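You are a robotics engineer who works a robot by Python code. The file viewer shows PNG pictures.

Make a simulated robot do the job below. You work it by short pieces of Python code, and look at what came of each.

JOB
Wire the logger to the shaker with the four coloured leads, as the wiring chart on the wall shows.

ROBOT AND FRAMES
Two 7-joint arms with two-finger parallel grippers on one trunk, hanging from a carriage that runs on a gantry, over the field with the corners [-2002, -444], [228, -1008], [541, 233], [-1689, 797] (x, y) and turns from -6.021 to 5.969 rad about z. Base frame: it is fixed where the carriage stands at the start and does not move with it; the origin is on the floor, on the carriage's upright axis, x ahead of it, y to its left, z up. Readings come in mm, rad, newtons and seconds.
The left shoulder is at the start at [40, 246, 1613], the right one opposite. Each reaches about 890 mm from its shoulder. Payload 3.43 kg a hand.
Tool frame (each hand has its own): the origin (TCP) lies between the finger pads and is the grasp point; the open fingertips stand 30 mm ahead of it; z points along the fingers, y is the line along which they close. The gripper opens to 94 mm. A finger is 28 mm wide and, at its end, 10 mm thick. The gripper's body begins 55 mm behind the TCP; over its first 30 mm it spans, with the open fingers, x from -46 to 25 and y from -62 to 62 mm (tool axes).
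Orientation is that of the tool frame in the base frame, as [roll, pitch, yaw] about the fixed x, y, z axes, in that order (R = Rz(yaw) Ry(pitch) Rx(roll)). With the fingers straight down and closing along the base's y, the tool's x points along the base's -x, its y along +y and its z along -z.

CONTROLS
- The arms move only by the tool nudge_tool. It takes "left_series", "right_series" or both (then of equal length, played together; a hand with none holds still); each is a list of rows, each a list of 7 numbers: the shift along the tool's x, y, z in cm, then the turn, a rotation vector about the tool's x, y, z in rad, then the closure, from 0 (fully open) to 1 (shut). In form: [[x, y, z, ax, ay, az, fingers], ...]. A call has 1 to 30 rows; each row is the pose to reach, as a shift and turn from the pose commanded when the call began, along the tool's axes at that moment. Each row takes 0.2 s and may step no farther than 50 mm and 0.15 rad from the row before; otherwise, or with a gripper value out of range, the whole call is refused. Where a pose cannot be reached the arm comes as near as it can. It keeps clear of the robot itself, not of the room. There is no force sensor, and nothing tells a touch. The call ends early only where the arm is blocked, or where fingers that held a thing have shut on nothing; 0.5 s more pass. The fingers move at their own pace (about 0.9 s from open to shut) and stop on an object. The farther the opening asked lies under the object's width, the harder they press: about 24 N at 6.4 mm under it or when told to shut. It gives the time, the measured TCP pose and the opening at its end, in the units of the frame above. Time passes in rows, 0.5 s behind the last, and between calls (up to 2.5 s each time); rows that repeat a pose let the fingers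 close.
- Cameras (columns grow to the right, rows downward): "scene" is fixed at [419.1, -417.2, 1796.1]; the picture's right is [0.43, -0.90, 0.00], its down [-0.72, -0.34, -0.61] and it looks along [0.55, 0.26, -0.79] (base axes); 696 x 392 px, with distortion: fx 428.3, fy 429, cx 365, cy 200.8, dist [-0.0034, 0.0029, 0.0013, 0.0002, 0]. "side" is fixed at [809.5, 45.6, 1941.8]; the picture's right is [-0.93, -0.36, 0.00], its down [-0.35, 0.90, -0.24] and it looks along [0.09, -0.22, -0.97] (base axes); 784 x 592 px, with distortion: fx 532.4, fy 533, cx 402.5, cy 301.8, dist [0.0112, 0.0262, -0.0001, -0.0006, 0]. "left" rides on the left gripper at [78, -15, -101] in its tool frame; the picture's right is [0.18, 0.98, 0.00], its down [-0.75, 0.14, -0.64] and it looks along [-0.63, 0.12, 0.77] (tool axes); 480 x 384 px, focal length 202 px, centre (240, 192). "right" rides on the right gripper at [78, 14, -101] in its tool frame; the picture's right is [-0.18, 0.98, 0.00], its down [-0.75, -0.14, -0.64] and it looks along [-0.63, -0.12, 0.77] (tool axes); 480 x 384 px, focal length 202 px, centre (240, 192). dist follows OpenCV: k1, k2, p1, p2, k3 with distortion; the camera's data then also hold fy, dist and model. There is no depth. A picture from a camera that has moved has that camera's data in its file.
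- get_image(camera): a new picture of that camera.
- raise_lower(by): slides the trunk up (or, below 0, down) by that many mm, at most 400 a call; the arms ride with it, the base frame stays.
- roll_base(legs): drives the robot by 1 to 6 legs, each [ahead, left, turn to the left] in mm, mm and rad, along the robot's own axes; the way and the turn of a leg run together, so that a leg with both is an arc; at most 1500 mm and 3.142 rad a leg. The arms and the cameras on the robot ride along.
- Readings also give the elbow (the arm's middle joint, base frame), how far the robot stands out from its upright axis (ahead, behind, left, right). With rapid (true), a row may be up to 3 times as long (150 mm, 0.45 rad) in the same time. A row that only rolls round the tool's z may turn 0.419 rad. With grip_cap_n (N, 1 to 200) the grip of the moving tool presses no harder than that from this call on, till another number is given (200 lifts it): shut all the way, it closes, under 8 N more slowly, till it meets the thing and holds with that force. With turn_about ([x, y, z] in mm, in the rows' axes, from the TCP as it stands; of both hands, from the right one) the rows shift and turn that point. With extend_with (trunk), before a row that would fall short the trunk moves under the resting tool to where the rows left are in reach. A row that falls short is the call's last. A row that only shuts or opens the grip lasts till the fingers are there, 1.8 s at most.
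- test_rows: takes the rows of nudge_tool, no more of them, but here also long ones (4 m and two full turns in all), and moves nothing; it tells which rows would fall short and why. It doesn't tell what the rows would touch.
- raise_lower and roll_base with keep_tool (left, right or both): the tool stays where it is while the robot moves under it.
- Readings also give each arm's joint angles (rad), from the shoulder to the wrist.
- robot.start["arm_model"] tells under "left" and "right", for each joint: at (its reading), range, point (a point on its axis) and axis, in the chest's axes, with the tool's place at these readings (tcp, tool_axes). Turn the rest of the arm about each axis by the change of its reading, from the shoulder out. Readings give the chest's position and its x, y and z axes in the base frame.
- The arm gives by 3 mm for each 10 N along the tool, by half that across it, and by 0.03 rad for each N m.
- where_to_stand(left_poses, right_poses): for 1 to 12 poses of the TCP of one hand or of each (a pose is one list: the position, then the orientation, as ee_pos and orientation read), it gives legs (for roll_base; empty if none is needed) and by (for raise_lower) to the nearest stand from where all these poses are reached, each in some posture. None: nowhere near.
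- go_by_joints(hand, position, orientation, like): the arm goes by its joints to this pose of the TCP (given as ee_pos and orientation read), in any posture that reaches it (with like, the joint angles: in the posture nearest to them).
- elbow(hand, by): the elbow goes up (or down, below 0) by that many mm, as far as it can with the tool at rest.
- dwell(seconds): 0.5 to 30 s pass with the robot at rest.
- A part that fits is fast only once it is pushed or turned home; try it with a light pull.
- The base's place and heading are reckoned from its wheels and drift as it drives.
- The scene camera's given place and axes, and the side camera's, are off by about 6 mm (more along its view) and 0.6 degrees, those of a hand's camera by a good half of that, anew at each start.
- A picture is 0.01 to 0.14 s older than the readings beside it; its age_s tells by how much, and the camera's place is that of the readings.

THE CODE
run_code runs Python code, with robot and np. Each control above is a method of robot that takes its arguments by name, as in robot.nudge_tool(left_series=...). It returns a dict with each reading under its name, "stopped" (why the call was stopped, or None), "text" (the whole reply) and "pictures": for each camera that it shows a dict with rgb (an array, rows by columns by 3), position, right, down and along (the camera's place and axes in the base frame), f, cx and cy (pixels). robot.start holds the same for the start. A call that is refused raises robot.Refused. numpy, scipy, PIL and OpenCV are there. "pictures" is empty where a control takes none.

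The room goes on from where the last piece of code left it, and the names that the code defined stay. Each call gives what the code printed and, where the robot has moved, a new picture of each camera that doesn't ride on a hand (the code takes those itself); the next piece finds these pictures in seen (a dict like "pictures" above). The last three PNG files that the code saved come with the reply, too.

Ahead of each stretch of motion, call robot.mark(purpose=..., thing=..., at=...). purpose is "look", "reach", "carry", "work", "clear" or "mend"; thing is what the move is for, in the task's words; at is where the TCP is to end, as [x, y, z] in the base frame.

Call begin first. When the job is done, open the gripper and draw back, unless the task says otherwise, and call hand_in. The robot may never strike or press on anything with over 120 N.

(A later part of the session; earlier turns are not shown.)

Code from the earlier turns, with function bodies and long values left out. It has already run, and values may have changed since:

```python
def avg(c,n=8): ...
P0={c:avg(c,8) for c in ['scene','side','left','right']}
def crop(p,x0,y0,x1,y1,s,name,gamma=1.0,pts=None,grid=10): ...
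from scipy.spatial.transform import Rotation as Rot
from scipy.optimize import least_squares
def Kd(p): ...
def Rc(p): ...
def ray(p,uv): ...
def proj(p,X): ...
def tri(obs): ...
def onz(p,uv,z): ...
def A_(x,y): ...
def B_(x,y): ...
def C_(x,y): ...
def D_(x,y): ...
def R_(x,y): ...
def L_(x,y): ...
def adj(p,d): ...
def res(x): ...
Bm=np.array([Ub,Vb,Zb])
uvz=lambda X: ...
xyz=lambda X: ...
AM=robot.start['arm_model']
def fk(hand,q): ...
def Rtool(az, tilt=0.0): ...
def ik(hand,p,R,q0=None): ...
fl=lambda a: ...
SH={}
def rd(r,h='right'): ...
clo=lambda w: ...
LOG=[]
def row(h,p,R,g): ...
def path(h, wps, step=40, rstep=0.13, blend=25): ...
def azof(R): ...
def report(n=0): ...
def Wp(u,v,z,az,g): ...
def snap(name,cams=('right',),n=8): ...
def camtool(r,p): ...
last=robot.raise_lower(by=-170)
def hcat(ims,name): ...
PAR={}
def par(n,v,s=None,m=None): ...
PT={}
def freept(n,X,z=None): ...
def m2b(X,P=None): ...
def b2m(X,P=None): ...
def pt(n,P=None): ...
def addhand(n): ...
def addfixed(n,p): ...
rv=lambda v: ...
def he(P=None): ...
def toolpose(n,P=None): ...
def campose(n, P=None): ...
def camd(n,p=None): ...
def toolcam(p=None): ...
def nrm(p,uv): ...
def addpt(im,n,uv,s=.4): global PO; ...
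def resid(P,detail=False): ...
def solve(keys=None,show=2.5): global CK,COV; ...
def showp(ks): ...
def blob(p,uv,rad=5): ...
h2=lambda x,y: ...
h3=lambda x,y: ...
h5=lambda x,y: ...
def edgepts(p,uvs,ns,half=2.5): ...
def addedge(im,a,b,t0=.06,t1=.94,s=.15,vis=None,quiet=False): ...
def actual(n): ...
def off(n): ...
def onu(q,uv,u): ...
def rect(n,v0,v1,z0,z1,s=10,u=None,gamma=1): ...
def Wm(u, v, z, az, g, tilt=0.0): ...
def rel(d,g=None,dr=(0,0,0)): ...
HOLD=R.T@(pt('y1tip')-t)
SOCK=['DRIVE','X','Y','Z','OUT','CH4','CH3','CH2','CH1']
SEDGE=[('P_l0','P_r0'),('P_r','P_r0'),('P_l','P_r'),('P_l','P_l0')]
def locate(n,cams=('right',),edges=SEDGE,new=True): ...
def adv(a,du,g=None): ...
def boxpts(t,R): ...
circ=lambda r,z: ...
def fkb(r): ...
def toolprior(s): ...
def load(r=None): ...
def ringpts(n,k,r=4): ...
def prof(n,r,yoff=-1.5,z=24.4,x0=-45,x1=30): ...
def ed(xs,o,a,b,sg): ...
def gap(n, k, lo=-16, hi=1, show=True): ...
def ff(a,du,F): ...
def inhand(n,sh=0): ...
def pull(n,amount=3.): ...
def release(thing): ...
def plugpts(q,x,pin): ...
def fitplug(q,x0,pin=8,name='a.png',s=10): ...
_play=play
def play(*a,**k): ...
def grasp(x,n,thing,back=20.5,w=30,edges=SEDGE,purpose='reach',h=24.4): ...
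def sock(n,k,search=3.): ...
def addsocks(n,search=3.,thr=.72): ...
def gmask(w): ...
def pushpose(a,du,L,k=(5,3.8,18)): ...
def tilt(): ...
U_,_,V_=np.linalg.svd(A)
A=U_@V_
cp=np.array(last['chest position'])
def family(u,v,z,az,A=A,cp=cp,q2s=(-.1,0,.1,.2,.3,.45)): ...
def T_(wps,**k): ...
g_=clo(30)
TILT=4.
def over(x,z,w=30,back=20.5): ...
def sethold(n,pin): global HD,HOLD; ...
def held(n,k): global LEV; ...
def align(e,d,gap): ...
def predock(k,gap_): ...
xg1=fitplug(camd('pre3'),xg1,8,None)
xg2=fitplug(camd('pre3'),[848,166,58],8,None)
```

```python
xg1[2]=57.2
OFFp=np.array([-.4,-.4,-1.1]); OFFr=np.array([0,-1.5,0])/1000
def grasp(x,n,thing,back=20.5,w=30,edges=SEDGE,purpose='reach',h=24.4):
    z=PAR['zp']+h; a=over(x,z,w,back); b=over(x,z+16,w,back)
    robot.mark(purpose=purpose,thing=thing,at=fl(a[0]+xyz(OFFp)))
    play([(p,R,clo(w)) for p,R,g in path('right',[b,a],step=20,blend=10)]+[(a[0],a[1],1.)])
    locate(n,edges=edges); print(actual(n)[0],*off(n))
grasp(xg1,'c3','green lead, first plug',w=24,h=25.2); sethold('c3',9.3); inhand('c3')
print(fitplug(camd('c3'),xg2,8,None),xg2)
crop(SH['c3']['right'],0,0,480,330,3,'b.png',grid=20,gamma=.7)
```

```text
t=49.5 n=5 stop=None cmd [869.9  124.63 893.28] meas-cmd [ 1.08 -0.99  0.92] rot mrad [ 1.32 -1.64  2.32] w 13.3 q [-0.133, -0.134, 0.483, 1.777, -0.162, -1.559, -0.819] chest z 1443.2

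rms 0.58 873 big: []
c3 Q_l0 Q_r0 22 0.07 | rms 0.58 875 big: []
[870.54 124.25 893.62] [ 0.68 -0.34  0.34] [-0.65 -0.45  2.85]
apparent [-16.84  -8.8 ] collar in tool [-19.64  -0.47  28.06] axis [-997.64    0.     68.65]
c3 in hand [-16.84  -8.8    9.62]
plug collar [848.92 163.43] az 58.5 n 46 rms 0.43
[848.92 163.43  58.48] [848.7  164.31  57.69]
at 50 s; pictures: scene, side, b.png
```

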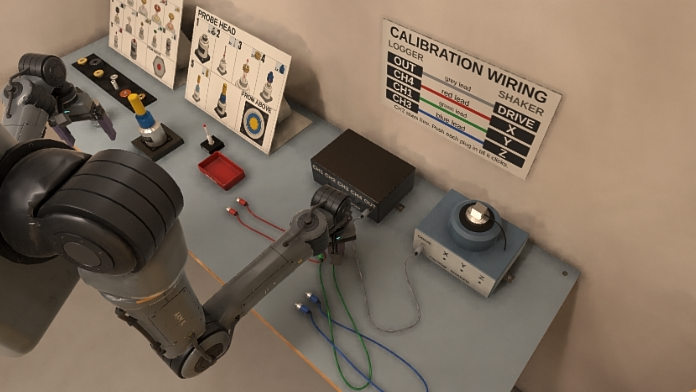

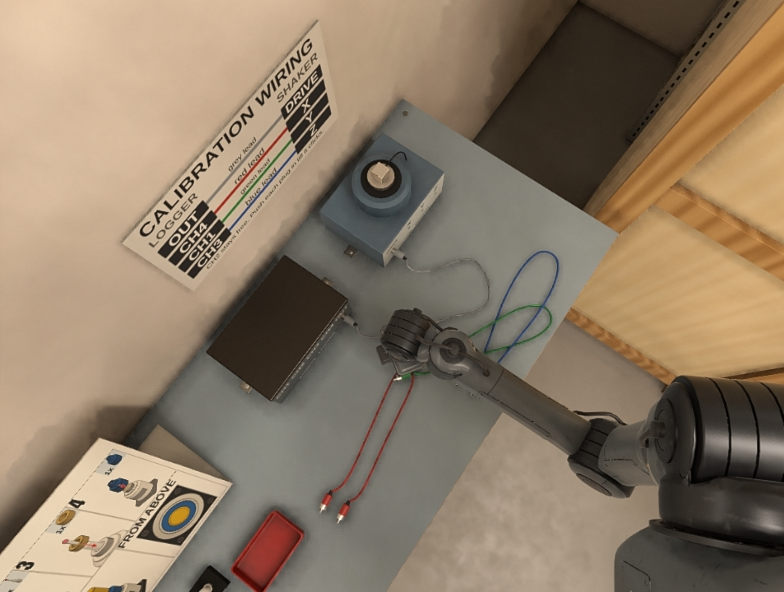

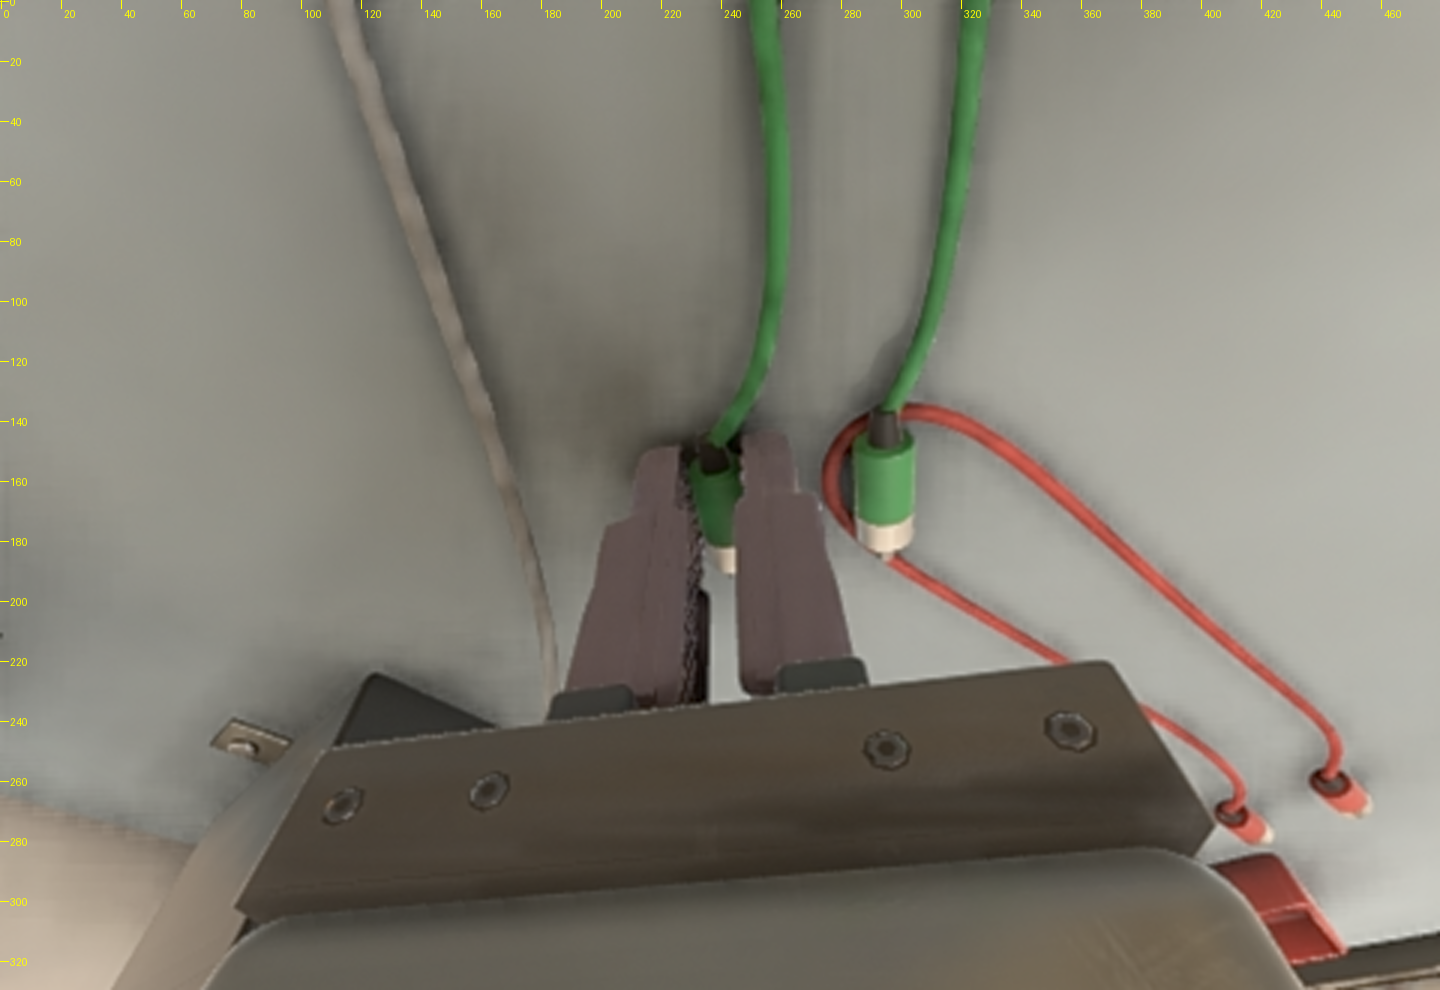

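```python
OFFp=np.array([0,-.3,-.6]); OFFr=np.array([0,-1,1])/1000
robot.mark(purpose='carry',thing='green lead plug to shaker Y',at=fl(predock('Y',-9.5)[0]))
play(path('right',[rel([0,0,40]),Wm(915,-115,948,15,1.,4),predock('Y',9)],step=32,rstep=.12,blend=30))
locate('p3',('right','scene','side')); e,d=held('p3','Y'); inhand('c3',2.5); inhand('p3',2.5)
crop(SH['p3']['right'],0,0,480,330,3,'b.png',grid=20,gamma=.7,pts=proj(camd('p3'),[pt(k) for k in 'XYZ']))
```

```text
t=52.6 n=13 stop=None cmd [ 967.68 -150.11  931.14] meas-cmd [-0.34 -1.23  1.16] rot mrad [2.59 0.7  5.6 ] w 13.2 q [0.166, 0.199, 0.995, 1.4, 0.127, -1.597, -0.62] chest z 1443.2
X 0.98 [-0.37  1.01] | 
rms 0.58 883 big: []
p3 P_l0 P_r0 78 0.11 | p3 P_r P_r0 47 0.15 | p3 P_l P_r 46 0.13 | p3 P_l P_l0 59 0.08 | rms 0.58 891 big: []
p3 tcp [ 967.85 -149.9   931.78] socket-tip [ 8.9  -0.68 -1.21] plug yaw,pitch mrad [ 2.55 -1.02] off [0.13 0.22 0.64] [3.24 0.02 3.55]
c3 in hand [-16.84  -8.8    9.62]
p3 in hand [-16.64  -8.78   9.68]
at 53 s; pictures: scene, side, b.png
```

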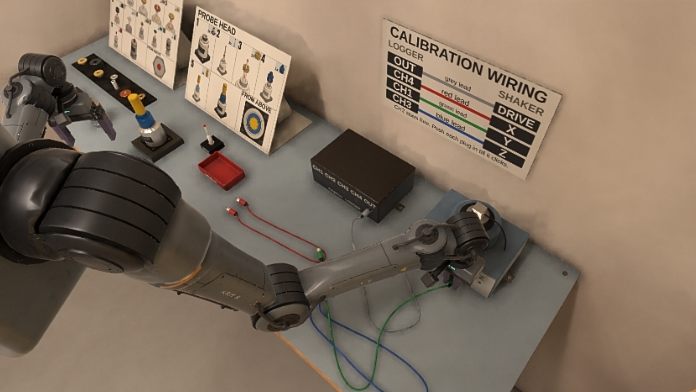

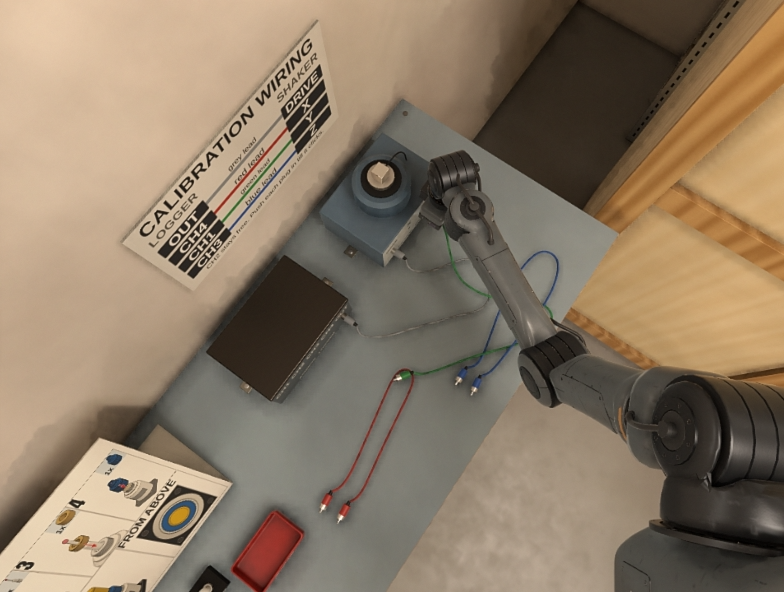

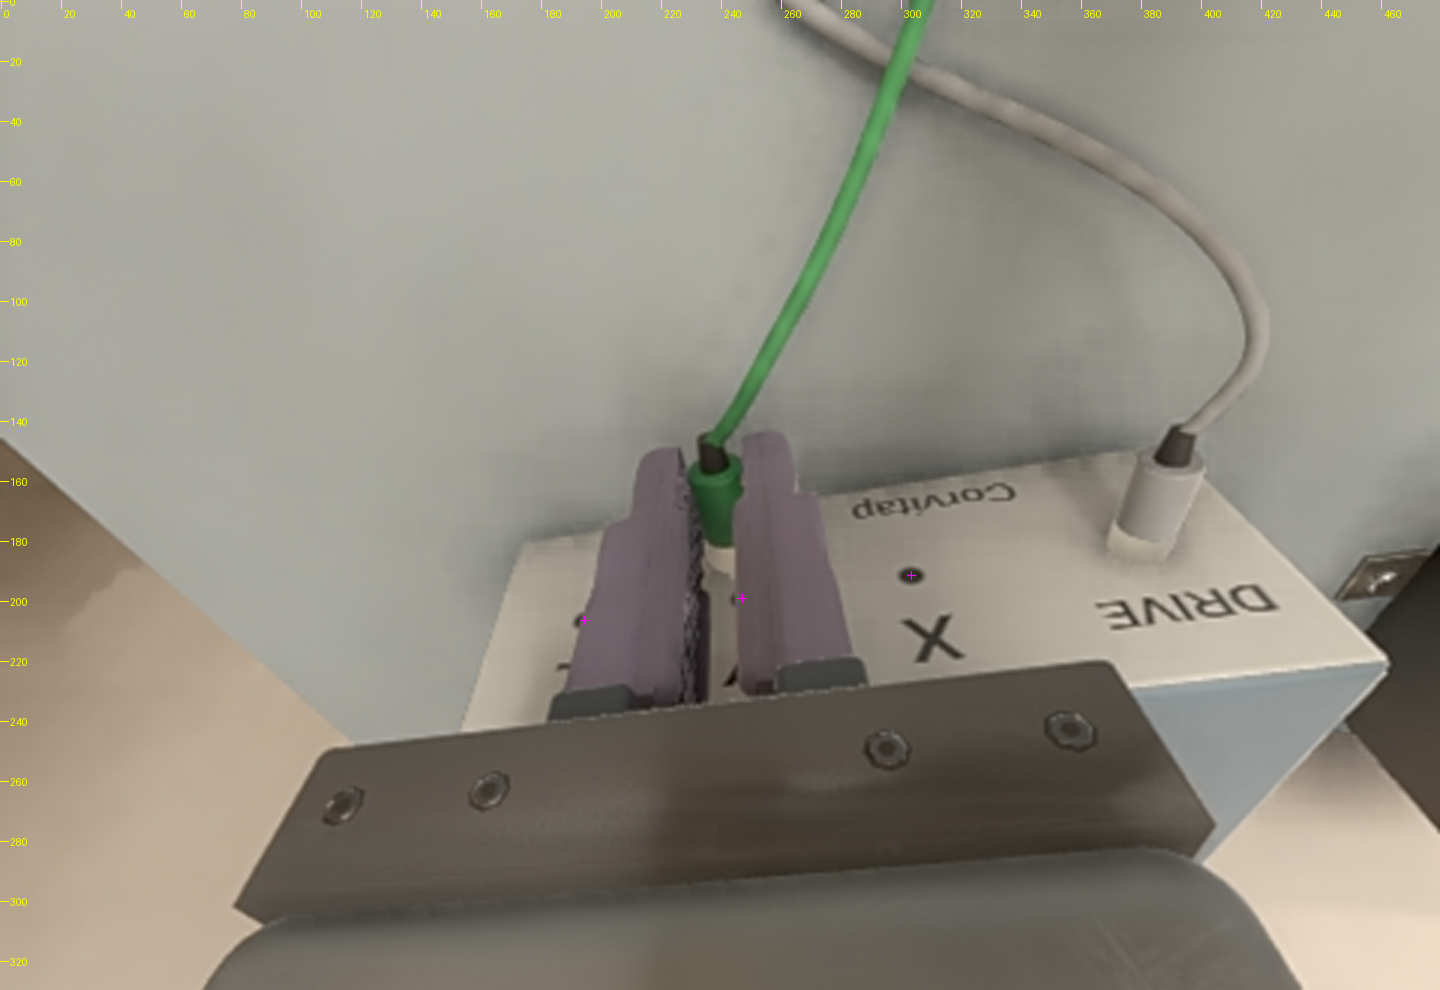

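```python
robot.mark(purpose='work',thing='push green plug home in shaker Y',at=fl(predock('Y',-9.5)[0]))
play(path('right',[align(e*[1,.7,.6],d*[1,.5,.5],2.2)],step=10))
locate('q3'); e,d=held('q3','Y'); STp,STr=off('q3')
a=align(e,d,0)
play([pushpose(a,-.8,0),pushpose(a,3,0)]); load()
locate('i3'); e,d=held('i3','Y'); inhand('i3',2.5); gap('i3','Y')
hcat([crop(SH[n]['right'],210,135,270,235,10,None,gamma=.6,pts=ringpts(n,'Y',3.5)) for n in('q3','i3')],'c.png')
```

```text
t=53.6 n=2 stop=None cmd [ 974.36 -150.56  930.4 ] meas-cmd [-0.28 -0.51  0.  ] rot mrad [0.59 1.21 7.1 ] w 13.2 q [0.178, 0.213, 0.986, 1.368, 0.127, -1.585, -0.616] chest z 1443.2
X 0.98 [-0.33  0.68] | 
rms 0.58 899 big: []
q3 P_l0 P_r0 89 0.12 | q3 P_r P_r0 51 0.2 | q3 P_l P_r 54 0.11 | q3 P_l P_l0 61 0.07 | rms 0.58 907 big: []
q3 tcp [ 974.76 -150.14  929.89] socket-tip [ 2.01 -0.47  0.71] plug yaw,pitch mrad [ 3.88 -1.91] off [ 0.36  0.43 -0.51] [2.74 1.42 5.51]
t=54.5 n=2 stop=None cmd [ 979.31 -150.97  931.05] meas-cmd [-0.09 -0.86 -1.65] rot mrad [3.59 4.1  0.25] w 13.2 q [0.188, 0.227, 0.977, 1.346, 0.133, -1.581, -0.606] chest z 1443.2
chest shift [-0.34  0.94  0.  ] tilt mrad [0.39 0.1 ]
X 0.98 [-0.22  0.61] | 
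rms 0.58 915 big: []
i3 P_l0 P_r0 94 0.16 | i3 P_r P_r0 51 0.14 | i3 P_l P_r 61 0.11 | i3 P_l P_l0 62 0.06 | rms 0.58 923 big: []
i3 tcp [ 979.84 -150.6   929.99] socket-tip [-3.    0.28  0.68] plug yaw,pitch mrad [-6.1  -4.42] off [ 0.48  0.38 -1.05] [ 3.6   5.82 -2.53]
i3 in hand [-16.91  -8.74  10.12]
i3 Y edges [(-47.95, -7), (-45.4, -6), (-41.85, -14), (-38.4, 12), (-35.45, -11), (-15.7, 36), (-8.75, 5), (-6.85, -39)]
at 54 s; pictures: scene, side, c.png
```

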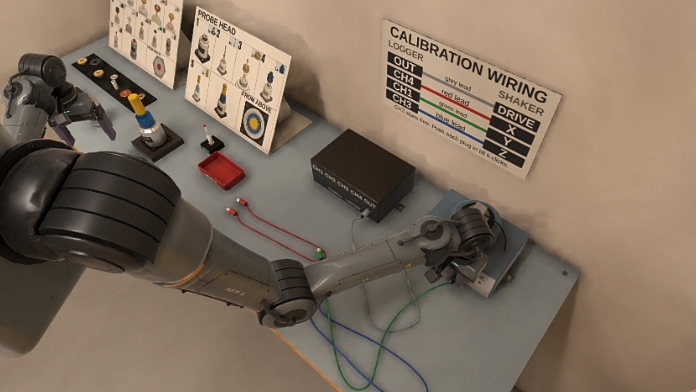

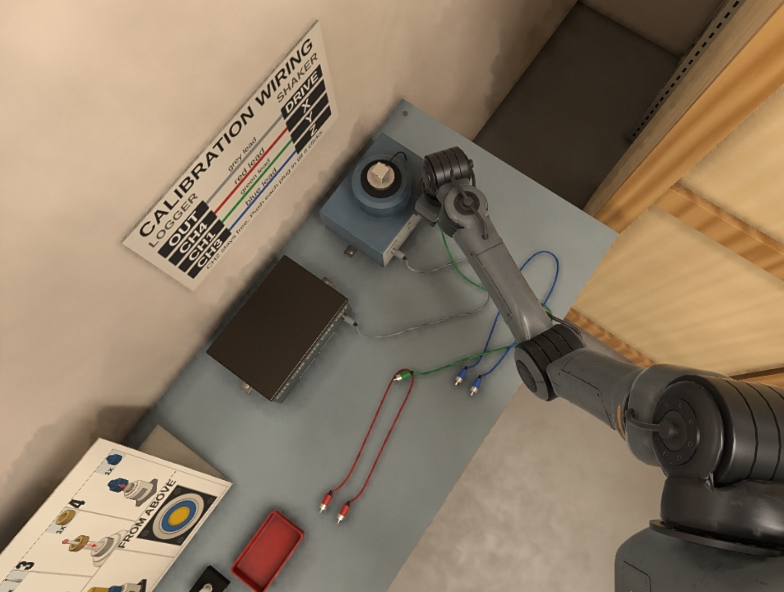

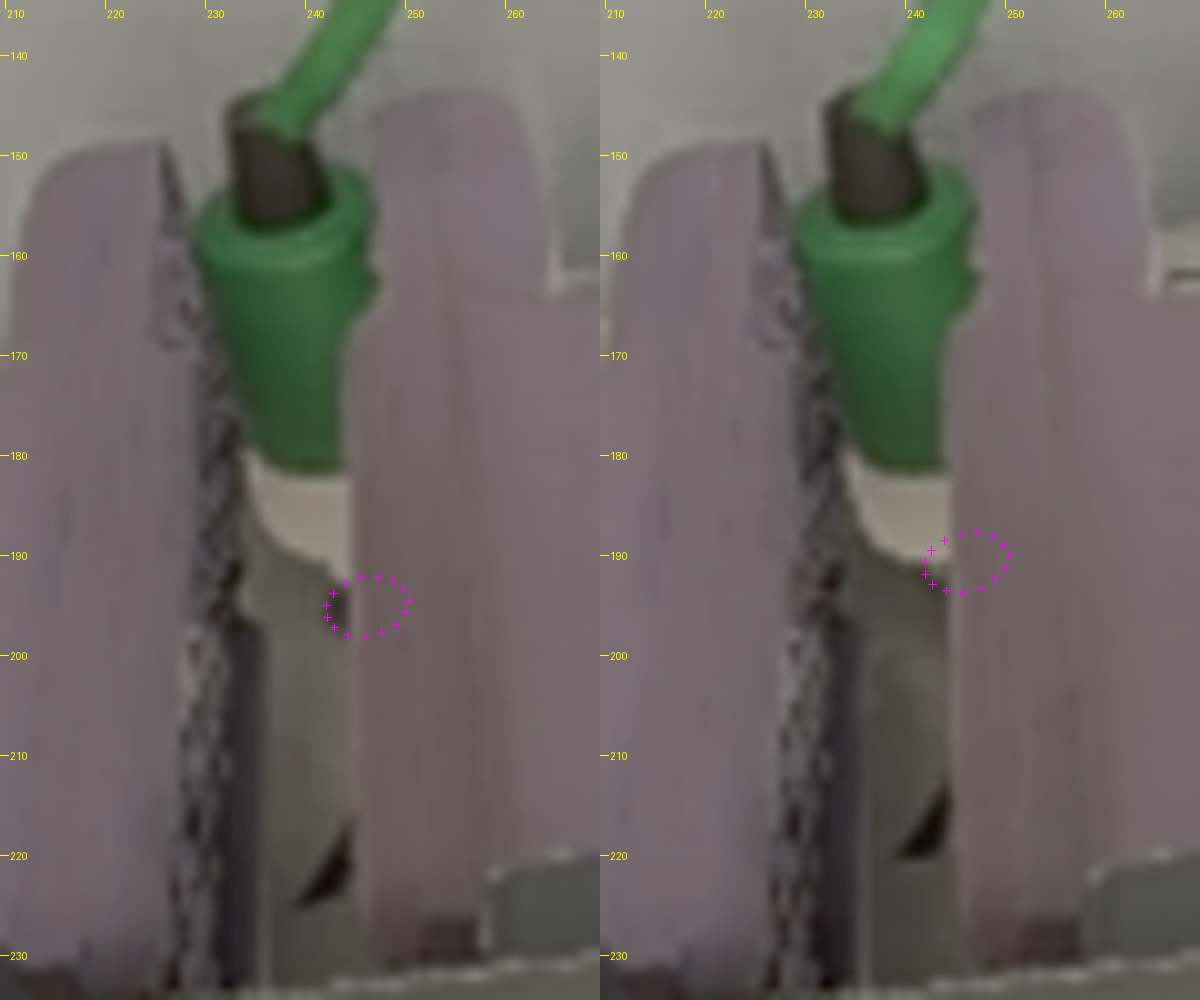

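```python
KB=(5,3,16)
play([pushpose(a,*v,KB) for v in[(5,.45),(7.5,.8),(9.9,1.),(9.9,1.4)]]); load()
locate('h3a'); e,d=held('h3a','Y'); inhand('h3a',2.5); gap('h3a','Y')
hcat([crop(SH[n]['right'],210,135,270,235,10,None,gamma=.6,pts=ringpts(n,'Y',7)) for n in('i3','h3a')],'c.png')
```

```text
t=55.6 n=4 stop=None cmd [ 993.21 -150.97  935.25] meas-cmd [-7.25  0.22 -4.35] rot mrad [ 5.58 25.5   0.45] w 13.2 q [0.208, 0.244, 0.972, 1.316, 0.129, -1.573, -0.602] chest z 1443.0
chest shift [-0.78  0.22 -0.2 ] tilt mrad [ 1.99 -0.12]
X 0.98 [0.19 0.69] | 
rms 0.58 931 big: []
h3a P_l0 P_r0 99 0.12 | h3a P_r P_r0 54 0.12 | h3a P_l P_r 137 0.12 | h3a P_l P_l0 61 0.09 | rms 0.58 939 big: []
h3a tcp [ 986.76 -150.64  930.2 ] socket-tip [-10.01   0.19   0.37] plug yaw,pitch mrad [-4.56 -1.25] off [-6.5   0.34 -5.04] [ 6.35 25.03 -0.91]
h3a in hand [-16.83  -8.72  10.11]
h3a Y edges [(-57.4, -4), (-40.85, -8), (-37.8, -4), (-34.9, -12), (-31.3, 11), (-28.25, -10), (-8.5, 36), (0.25, -35)]
at 56 s; pictures: scene, side, c.png
```

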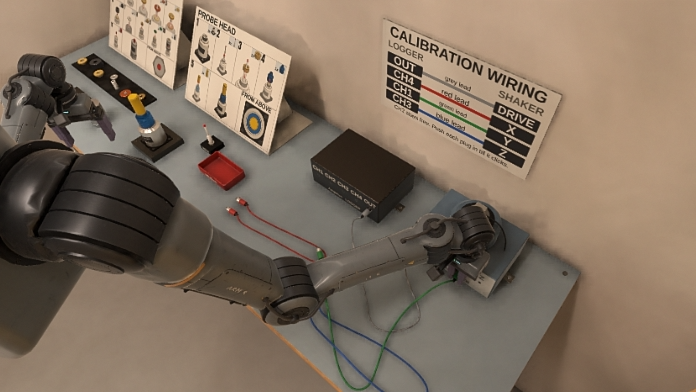

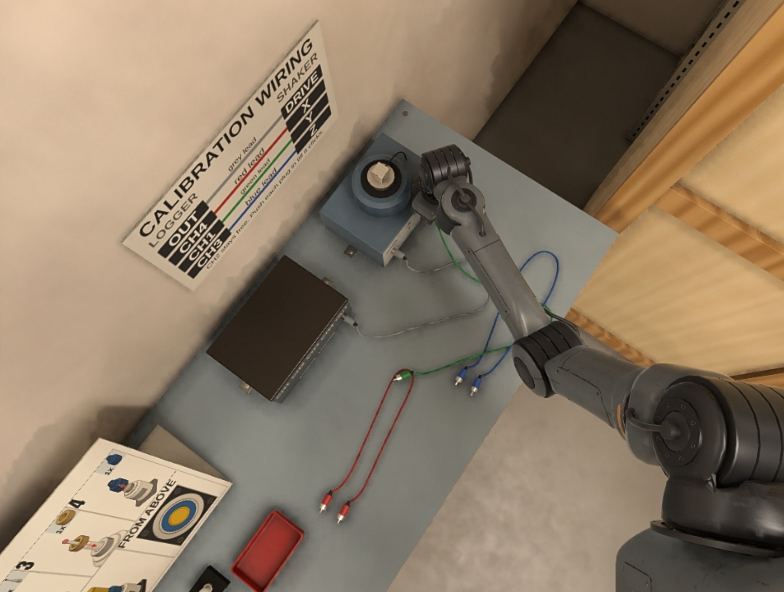

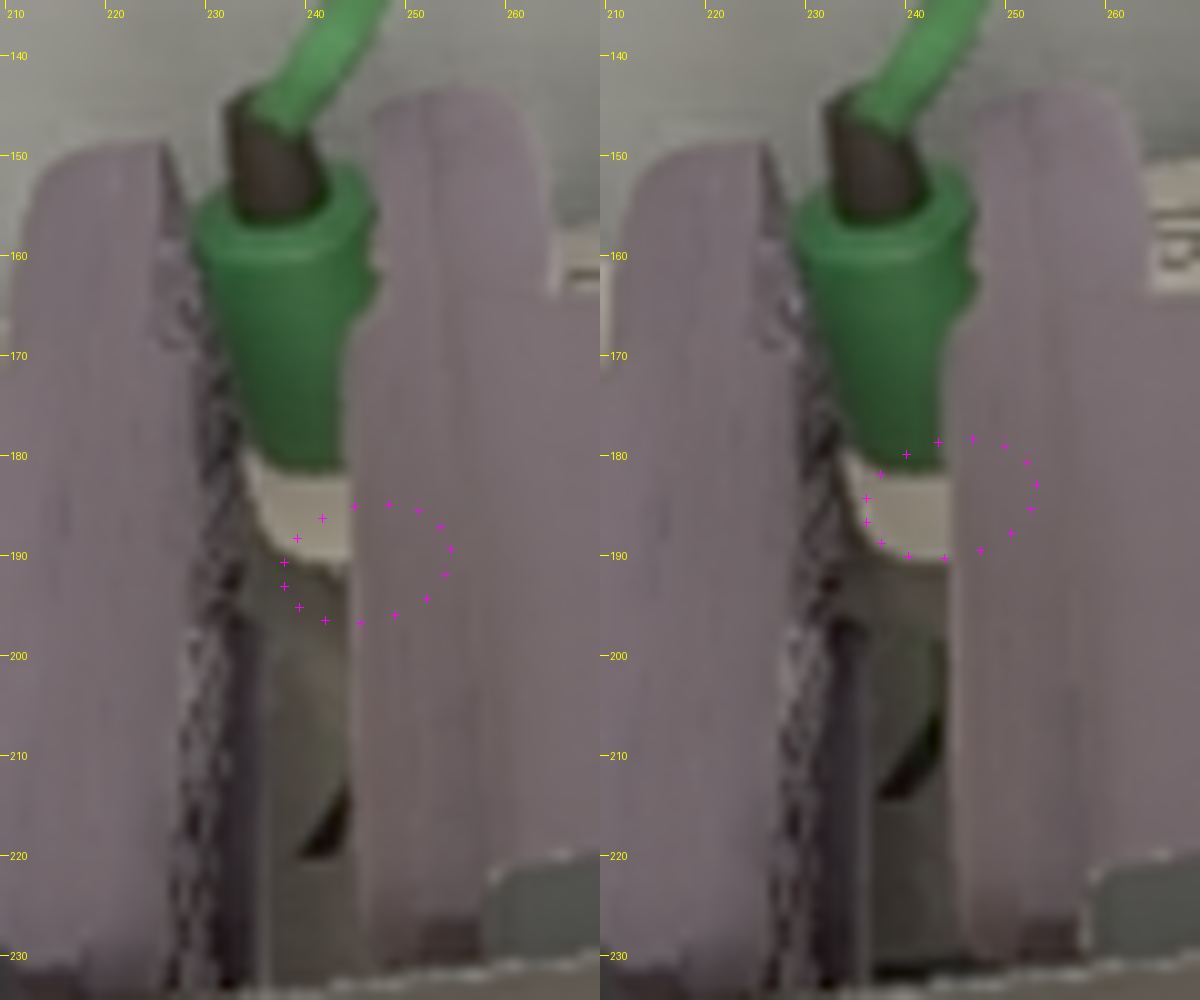

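```python
STp=np.array([.3,.3,-.6]); STr=np.array([2,1.5,2.])
robot.mark(purpose='work',thing='light pull on the green plug in Y',at=fl(predock('Y',-7)[0]))
pull('h3a'); locate('t3',('right','scene','side')); e,d=held('t3','Y'); gap('t3','Y'); inhand('t3',2.5)
xs_=fitplug(camd('side',SH['t3']['side']),xg2,8,'a.png'); fitplug(camd('side',P0['side']),xg2,8,None)
q=camd('c3'); x_=np.array([848.92,163.43,58.5]); d_=np.array([np.cos(np.radians(x_[2])),np.sin(np.radians(x_[2]))]); w_=np.array([-d_[1],d_[0]])
for uv in [(848,527),(831,490),(822,478),(838,478),(838,440),(865,418),(915,411),(915,403),(915,420),(960,428),(1000,458)]:
    X=onz(q,h3(*uv),PAR['z0']+2)[:2]-x_[:2]; print(uv,round(X@d_,1),round(X@w_,1))
```

```text
t=56.7 n=3 stop=None cmd [ 983.42 -150.97  929.6 ] meas-cmd [2.5  0.42 1.2 ] rot mrad [ 2.58 -6.63 -0.83] w 13.2 q [0.197, 0.237, 0.972, 1.326, 0.131, -1.571, -0.6] chest z 1442.9
chest shift [ 0.87 -0.19 -0.3 ] tilt mrad [-0.61 -0.05]
X 0.98 [-0.43  0.56] | 
rms 0.58 947 big: []
t3 P_l0 P_r0 95 0.1 | t3 P_r P_r0 54 0.13 | t3 P_l P_r 138 0.11 | t3 P_l P_l0 62 0.08 | rms 0.58 955 big: []
t3 tcp [ 986.72 -150.52  930.19] socket-tip [-10.01   0.23   0.34] plug yaw,pitch mrad [-5.62  0.34] off [3.26 0.46 0.59] [ 1.64 -6.67 -2.05]
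t3 Y edges [(-57.55, -4), (-40.7, -7), (-34.95, -13), (-31.4, 10), (-28.3, -11), (-8.5, 36), (0.3, -34)]
t3 in hand [-16.82  -8.72  10.08]
plug collar [851.74 162.47] az 70.8 n 39 rms 0.51
plug collar [850.18 162.44] az 64.5 n 35 rms 0.54
(848, 527) 0.1 -8.5
(831, 490) -13.0 -12.0
(822, 478) -17.2 -13.9
(838, 478) -16.3 -10.0
(838, 440) -27.3 -9.2
(865, 418) -31.8 -2.7
(915, 411) -31.2 8.6
(915, 403) -33.3 8.5
(915, 420) -28.9 8.6
(960, 428) -24.5 19.0
(1000, 458) -13.9 29.2
at 57 s; pictures: scene, side, a.png
```

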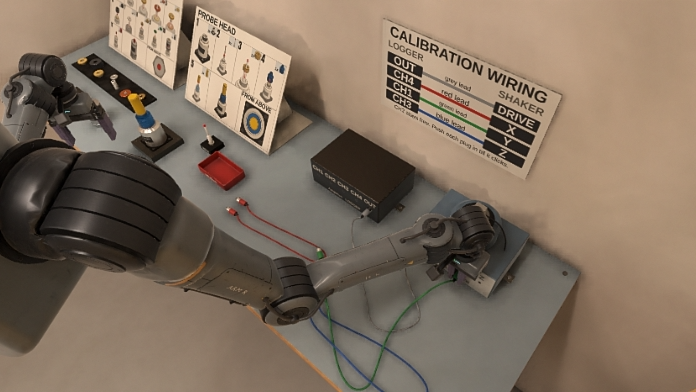

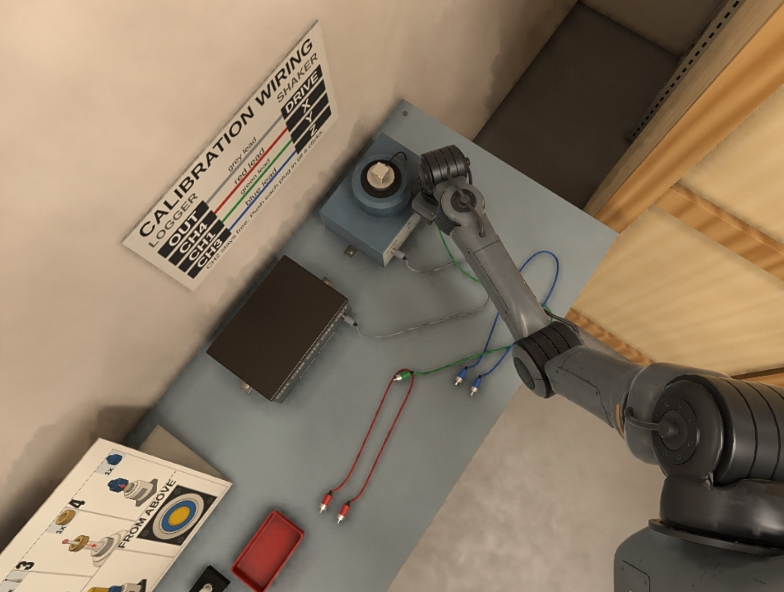

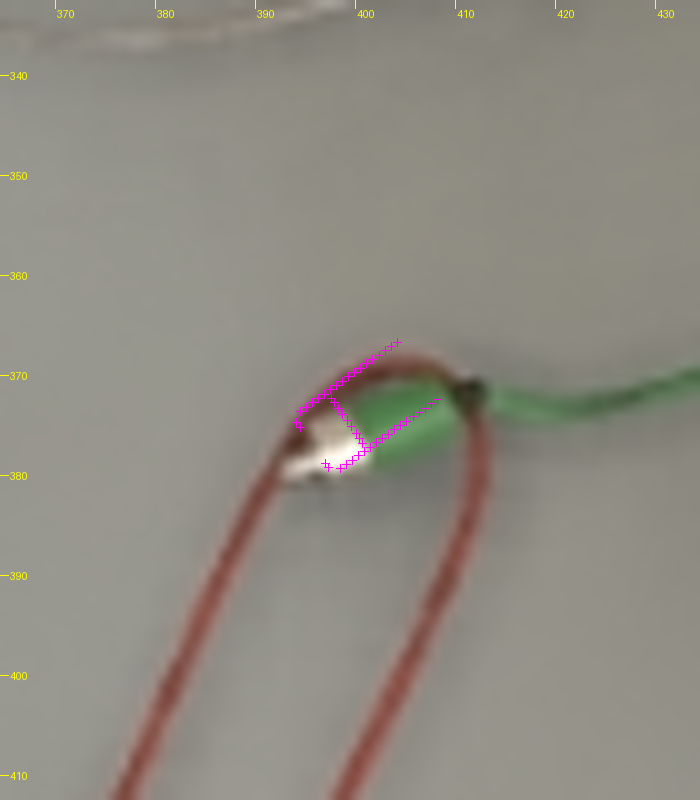

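```python
release('green plug in Y'); SOCK.remove('Y')
TILT=0.; xg2=np.array([848.8,163.9,58.1]); OFFp=np.array([0,0,-.6]); OFFr=np.array([0,-1,1.])/1000
robot.mark(purpose='reach',thing='green lead, second plug',at=fl(over(xg2,894)[0]))
play(path('right',[rel([-3,0,24]),Wm(915,-70,948,18,clo(26),2),over(xg2,922,22)],step=38,rstep=.14,blend=14))
locate('pre4',('right','scene','side')); print(actual('pre4')[0],*off('pre4'))
xg2=fitplug(camd('pre4'),xg2,8,'a.png')
crop(SH['pre4']['right'],0,0,480,330,3,'b.png',grid=20,gamma=.7)
```

```text
t=57.4 n=1 stop=None cmd [ 984.92 -150.97  930.2 ] meas-cmd [0.39 0.37 0.9 ] rot mrad [-3.57 -1.61  0.77] w 30.2 q [0.192, 0.239, 0.963, 1.328, 0.134, -1.574, -0.595] chest z 1443.2
t=60.2 n=12 stop=None cmd [838.01 146.54 922.6 ] meas-cmd [ 1.08 -0.86  0.1 ] rot mrad [-2.23 -2.67 -3.42] w 21.2 q [-0.215, -0.089, 0.328, 1.906, -0.168, -1.676, -0.667] chest z 1443.2

rms 0.58 961 big: []
pre4 Q_l0 Q_r0 34 0.07 | rms 0.58 963 big: []
[839.75 145.94 922.96] [ 1.78 -0.56  0.36] [-4.1  -2.05 -1.46]
plug collar [848.67 163.77] az 57.7 n 44 rms 0.37
at 60 s; pictures: scene, side, a.png, b.png
```

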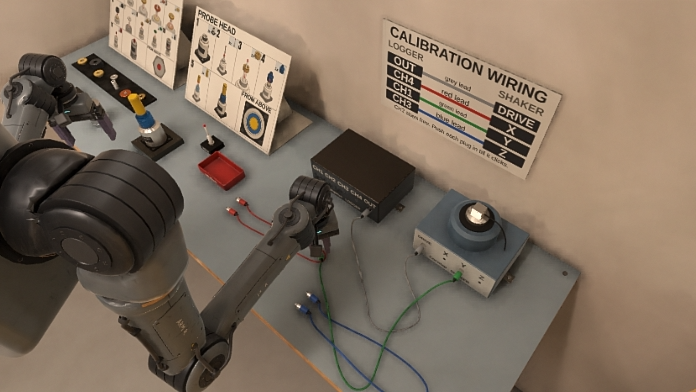

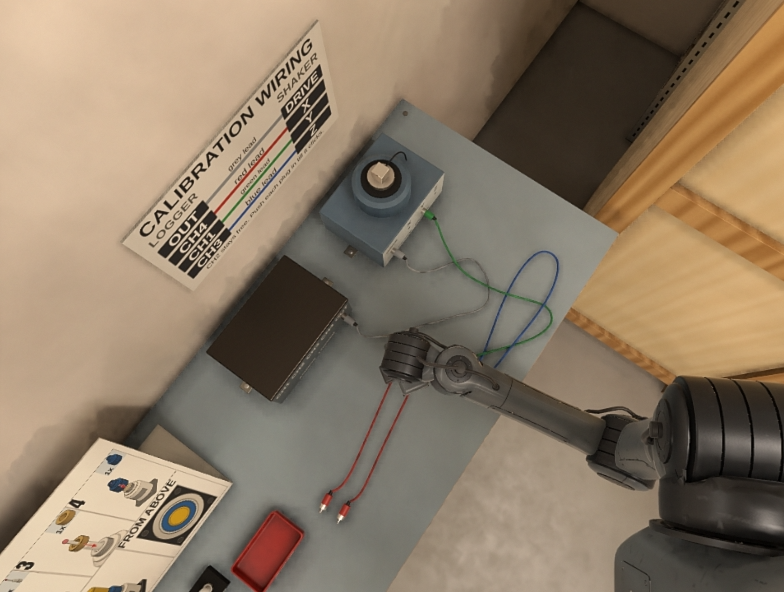

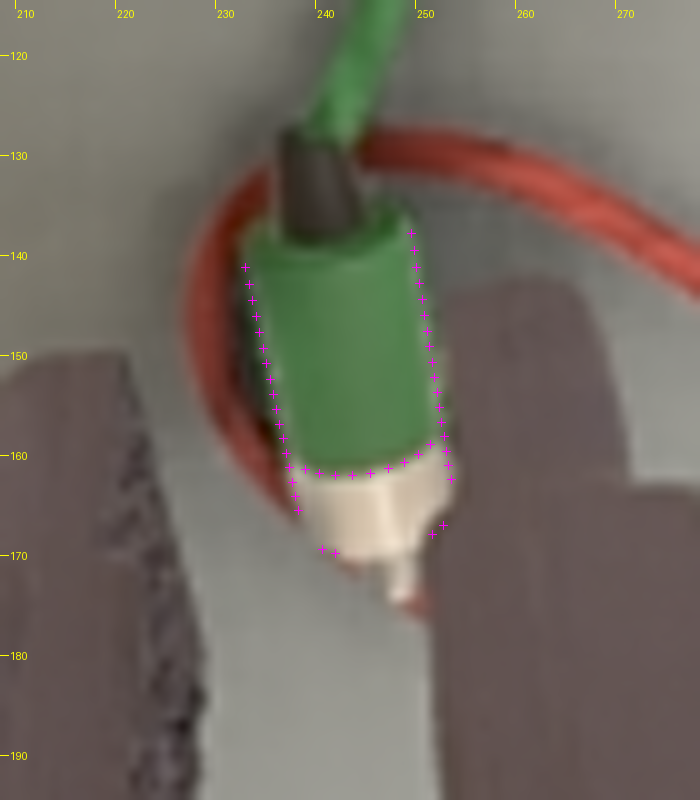

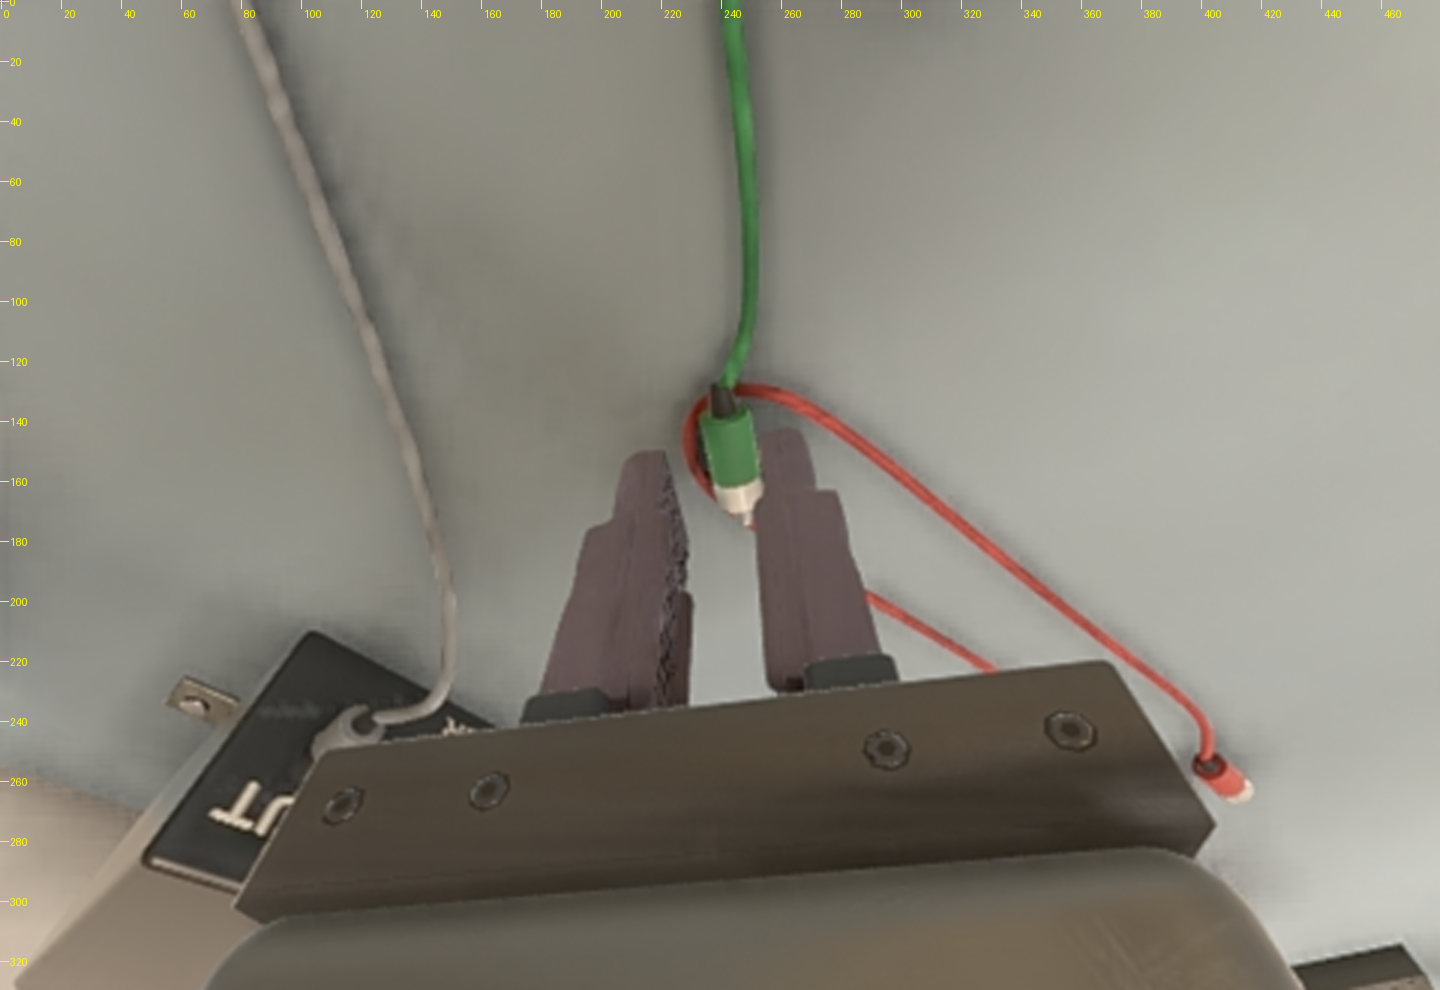

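```python
OFFp=np.array([.9,-.4,0]); OFFr=np.array([-2,-1.5,0.])/1000; xg2[2]=58
play(path('right',[over(xg2,PAR['zp']+27+16,22),over(xg2,PAR['zp']+27,22)],step=20,blend=10)); load()
locate('g4'); print(actual('g4')[0],*off('g4'))
x_=fitplug(camd('g4'),xg2,8,'a.png'); t,R=actual('g4'); print('collar in tool',R.T@(np.r_[x_[:2],PAR['zp']]-t))
```

```text
t=61.2 n=3 stop=None cmd [836.95 146.84 893.98] meas-cmd [ 1.43 -0.4   0.52] rot mrad [-3.16 -1.47 -2.68] w 21.3 q [-0.218, -0.075, 0.318, 1.827, -0.166, -1.597, -0.653] chest z 1443.2
chest shift [-0.49  0.29  0.  ] tilt mrad [0. 0.]

rms 0.58 969 big: []
g4 Q_l0 Q_r0 17 0.05 | rms 0.58 971 big: []
[838.7  145.88 894.21] [ 1.79 -0.91  0.23] [-4.07 -1.55 -2.2 ]
plug collar [848.96 163.58] az 56.7 n 33 rms 0.36
collar in tool [-20.49   0.76  27.2 ]
at 61 s; pictures: scene, side, a.png
```

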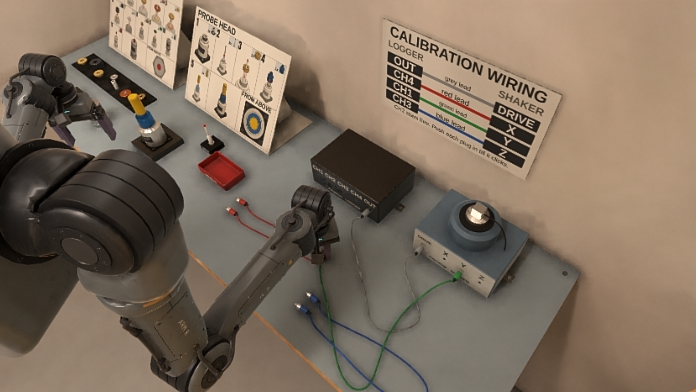

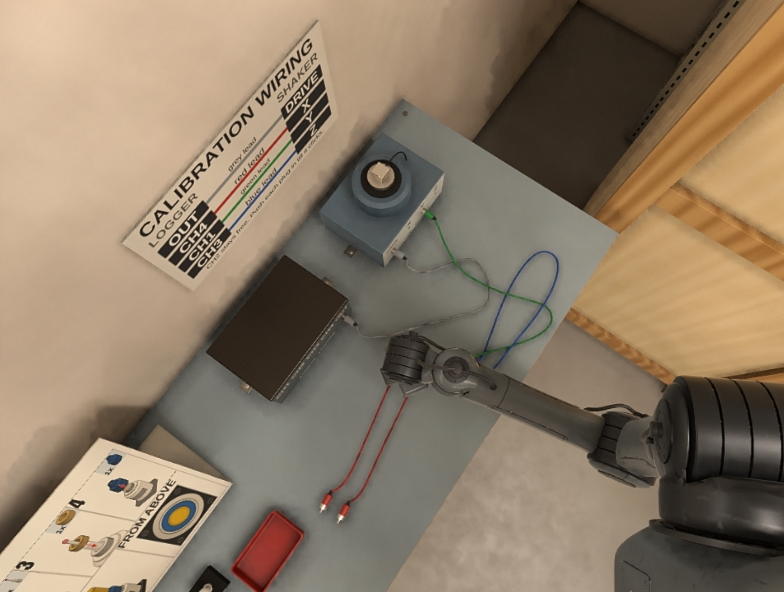

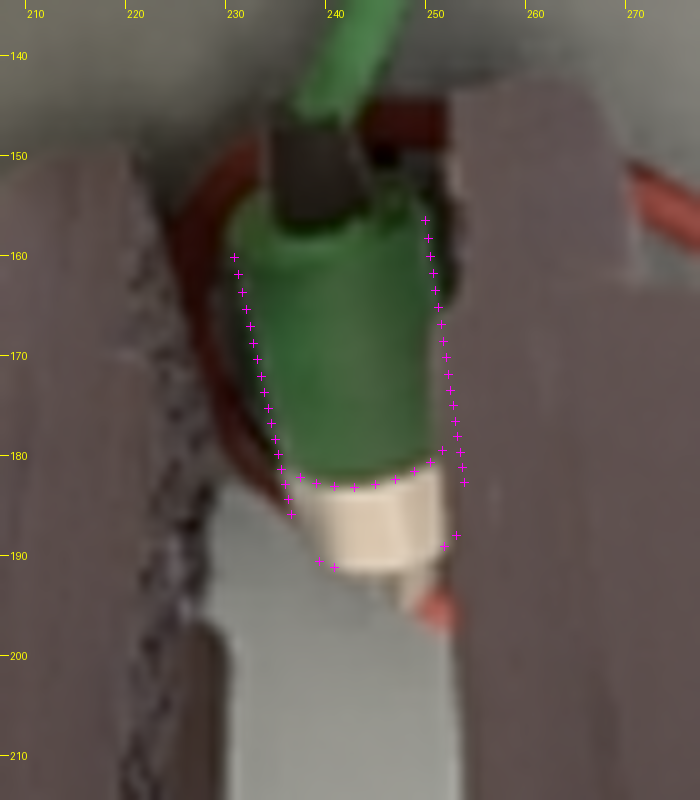

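```python
play([rel([-.6,.4,-.2],1.),rel([-.6,.4,-.2],1.),rel([-.6,.4,-.2],1.)][:1]) if False else play([rel([0,0,0],1.)])
locate('c4'); print(actual('c4')[0],*off('c4')); sethold('c4',9.3); inhand('c4',1.5)
crop(SH['c4']['right'],205,130,285,220,10,'a.png',gamma=.6)
assert 12.3<last['right_gripper_width']<13.9
OFFp=np.array([0,-.5,-.3]); OFFr=np.array([0,-1,1])/1000
robot.mark(purpose='carry',thing='green lead plug to logger CH1',at=fl(predock('CH1',-9.5)[0]))
play(path('right',[rel([0,0,38]),predock('CH1',9)],step=28,rstep=.12,blend=19))
par('Qv1',339.5,3); par('Qz1',947,3); PT.update(Q_l1=('Qu','Qv1','Qz0'),Q_l2=('Qu','Qv1','Qz1'))
locate('p4',('right','scene','side')); e,d=held('p4','CH1'); inhand('p4',1.5)
crop(SH['p4']['right'],0,0,480,330,3,'b.png',grid=20,gamma=.7,pts=proj(camd('p4'),[pt(k) for k in SOCK]))
```

```text
t=62.1 n=1 stop=None cmd [836.95 146.84 893.98] meas-cmd [ 3.35 -1.87  0.32] rot mrad [ 1.82  2.71 -1.68] w 13.4 q [-0.211, -0.084, 0.332, 1.824, -0.169, -1.599, -0.665] chest z 1443.2

rms 0.58 977 big: []
c4 Q_l0 Q_r0 16 0.08 | rms 0.58 979 big: []
[839.69 145.53 893.99] [ 2.78 -1.26  0.01] [ 1.44  2.44 -1.54]
apparent [-18.29  -9.85] collar in tool [-20.45  -0.37  27.02] axis [-1000.       0.       0.82]
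c4 in hand [-18.29  -9.85   9.36]
t=64.9 n=12 stop=None cmd [968.73 313.25 931.3 ] meas-cmd [ 0.95 -0.34 -1.  ] rot mrad [1.59 1.82 2.42] w 13.3 q [0.33, 0.0, -0.054, 1.293, 0.372, -1.628, 0.194] chest z 1443.5
CH4 0.81 [-0.81 -0.57] | CH3 0.86 [-0.98 -0.53] | 
rms 0.58 991 big: []
p4 Q_l0 Q_r0 67 0.08 | rms 0.58 993 big: []
p4 tcp [968.62 313.43 931.13] socket-tip [ 9.13 -0.82 -0.  ] plug yaw,pitch mrad [ 2.71 -4.22] off [-0.02  0.19 -0.17] [1.87 3.23 3.71]
p4 in hand [-18.21  -9.94   9.29]
at 65 s; pictures: scene, side, a.png, b.png
```

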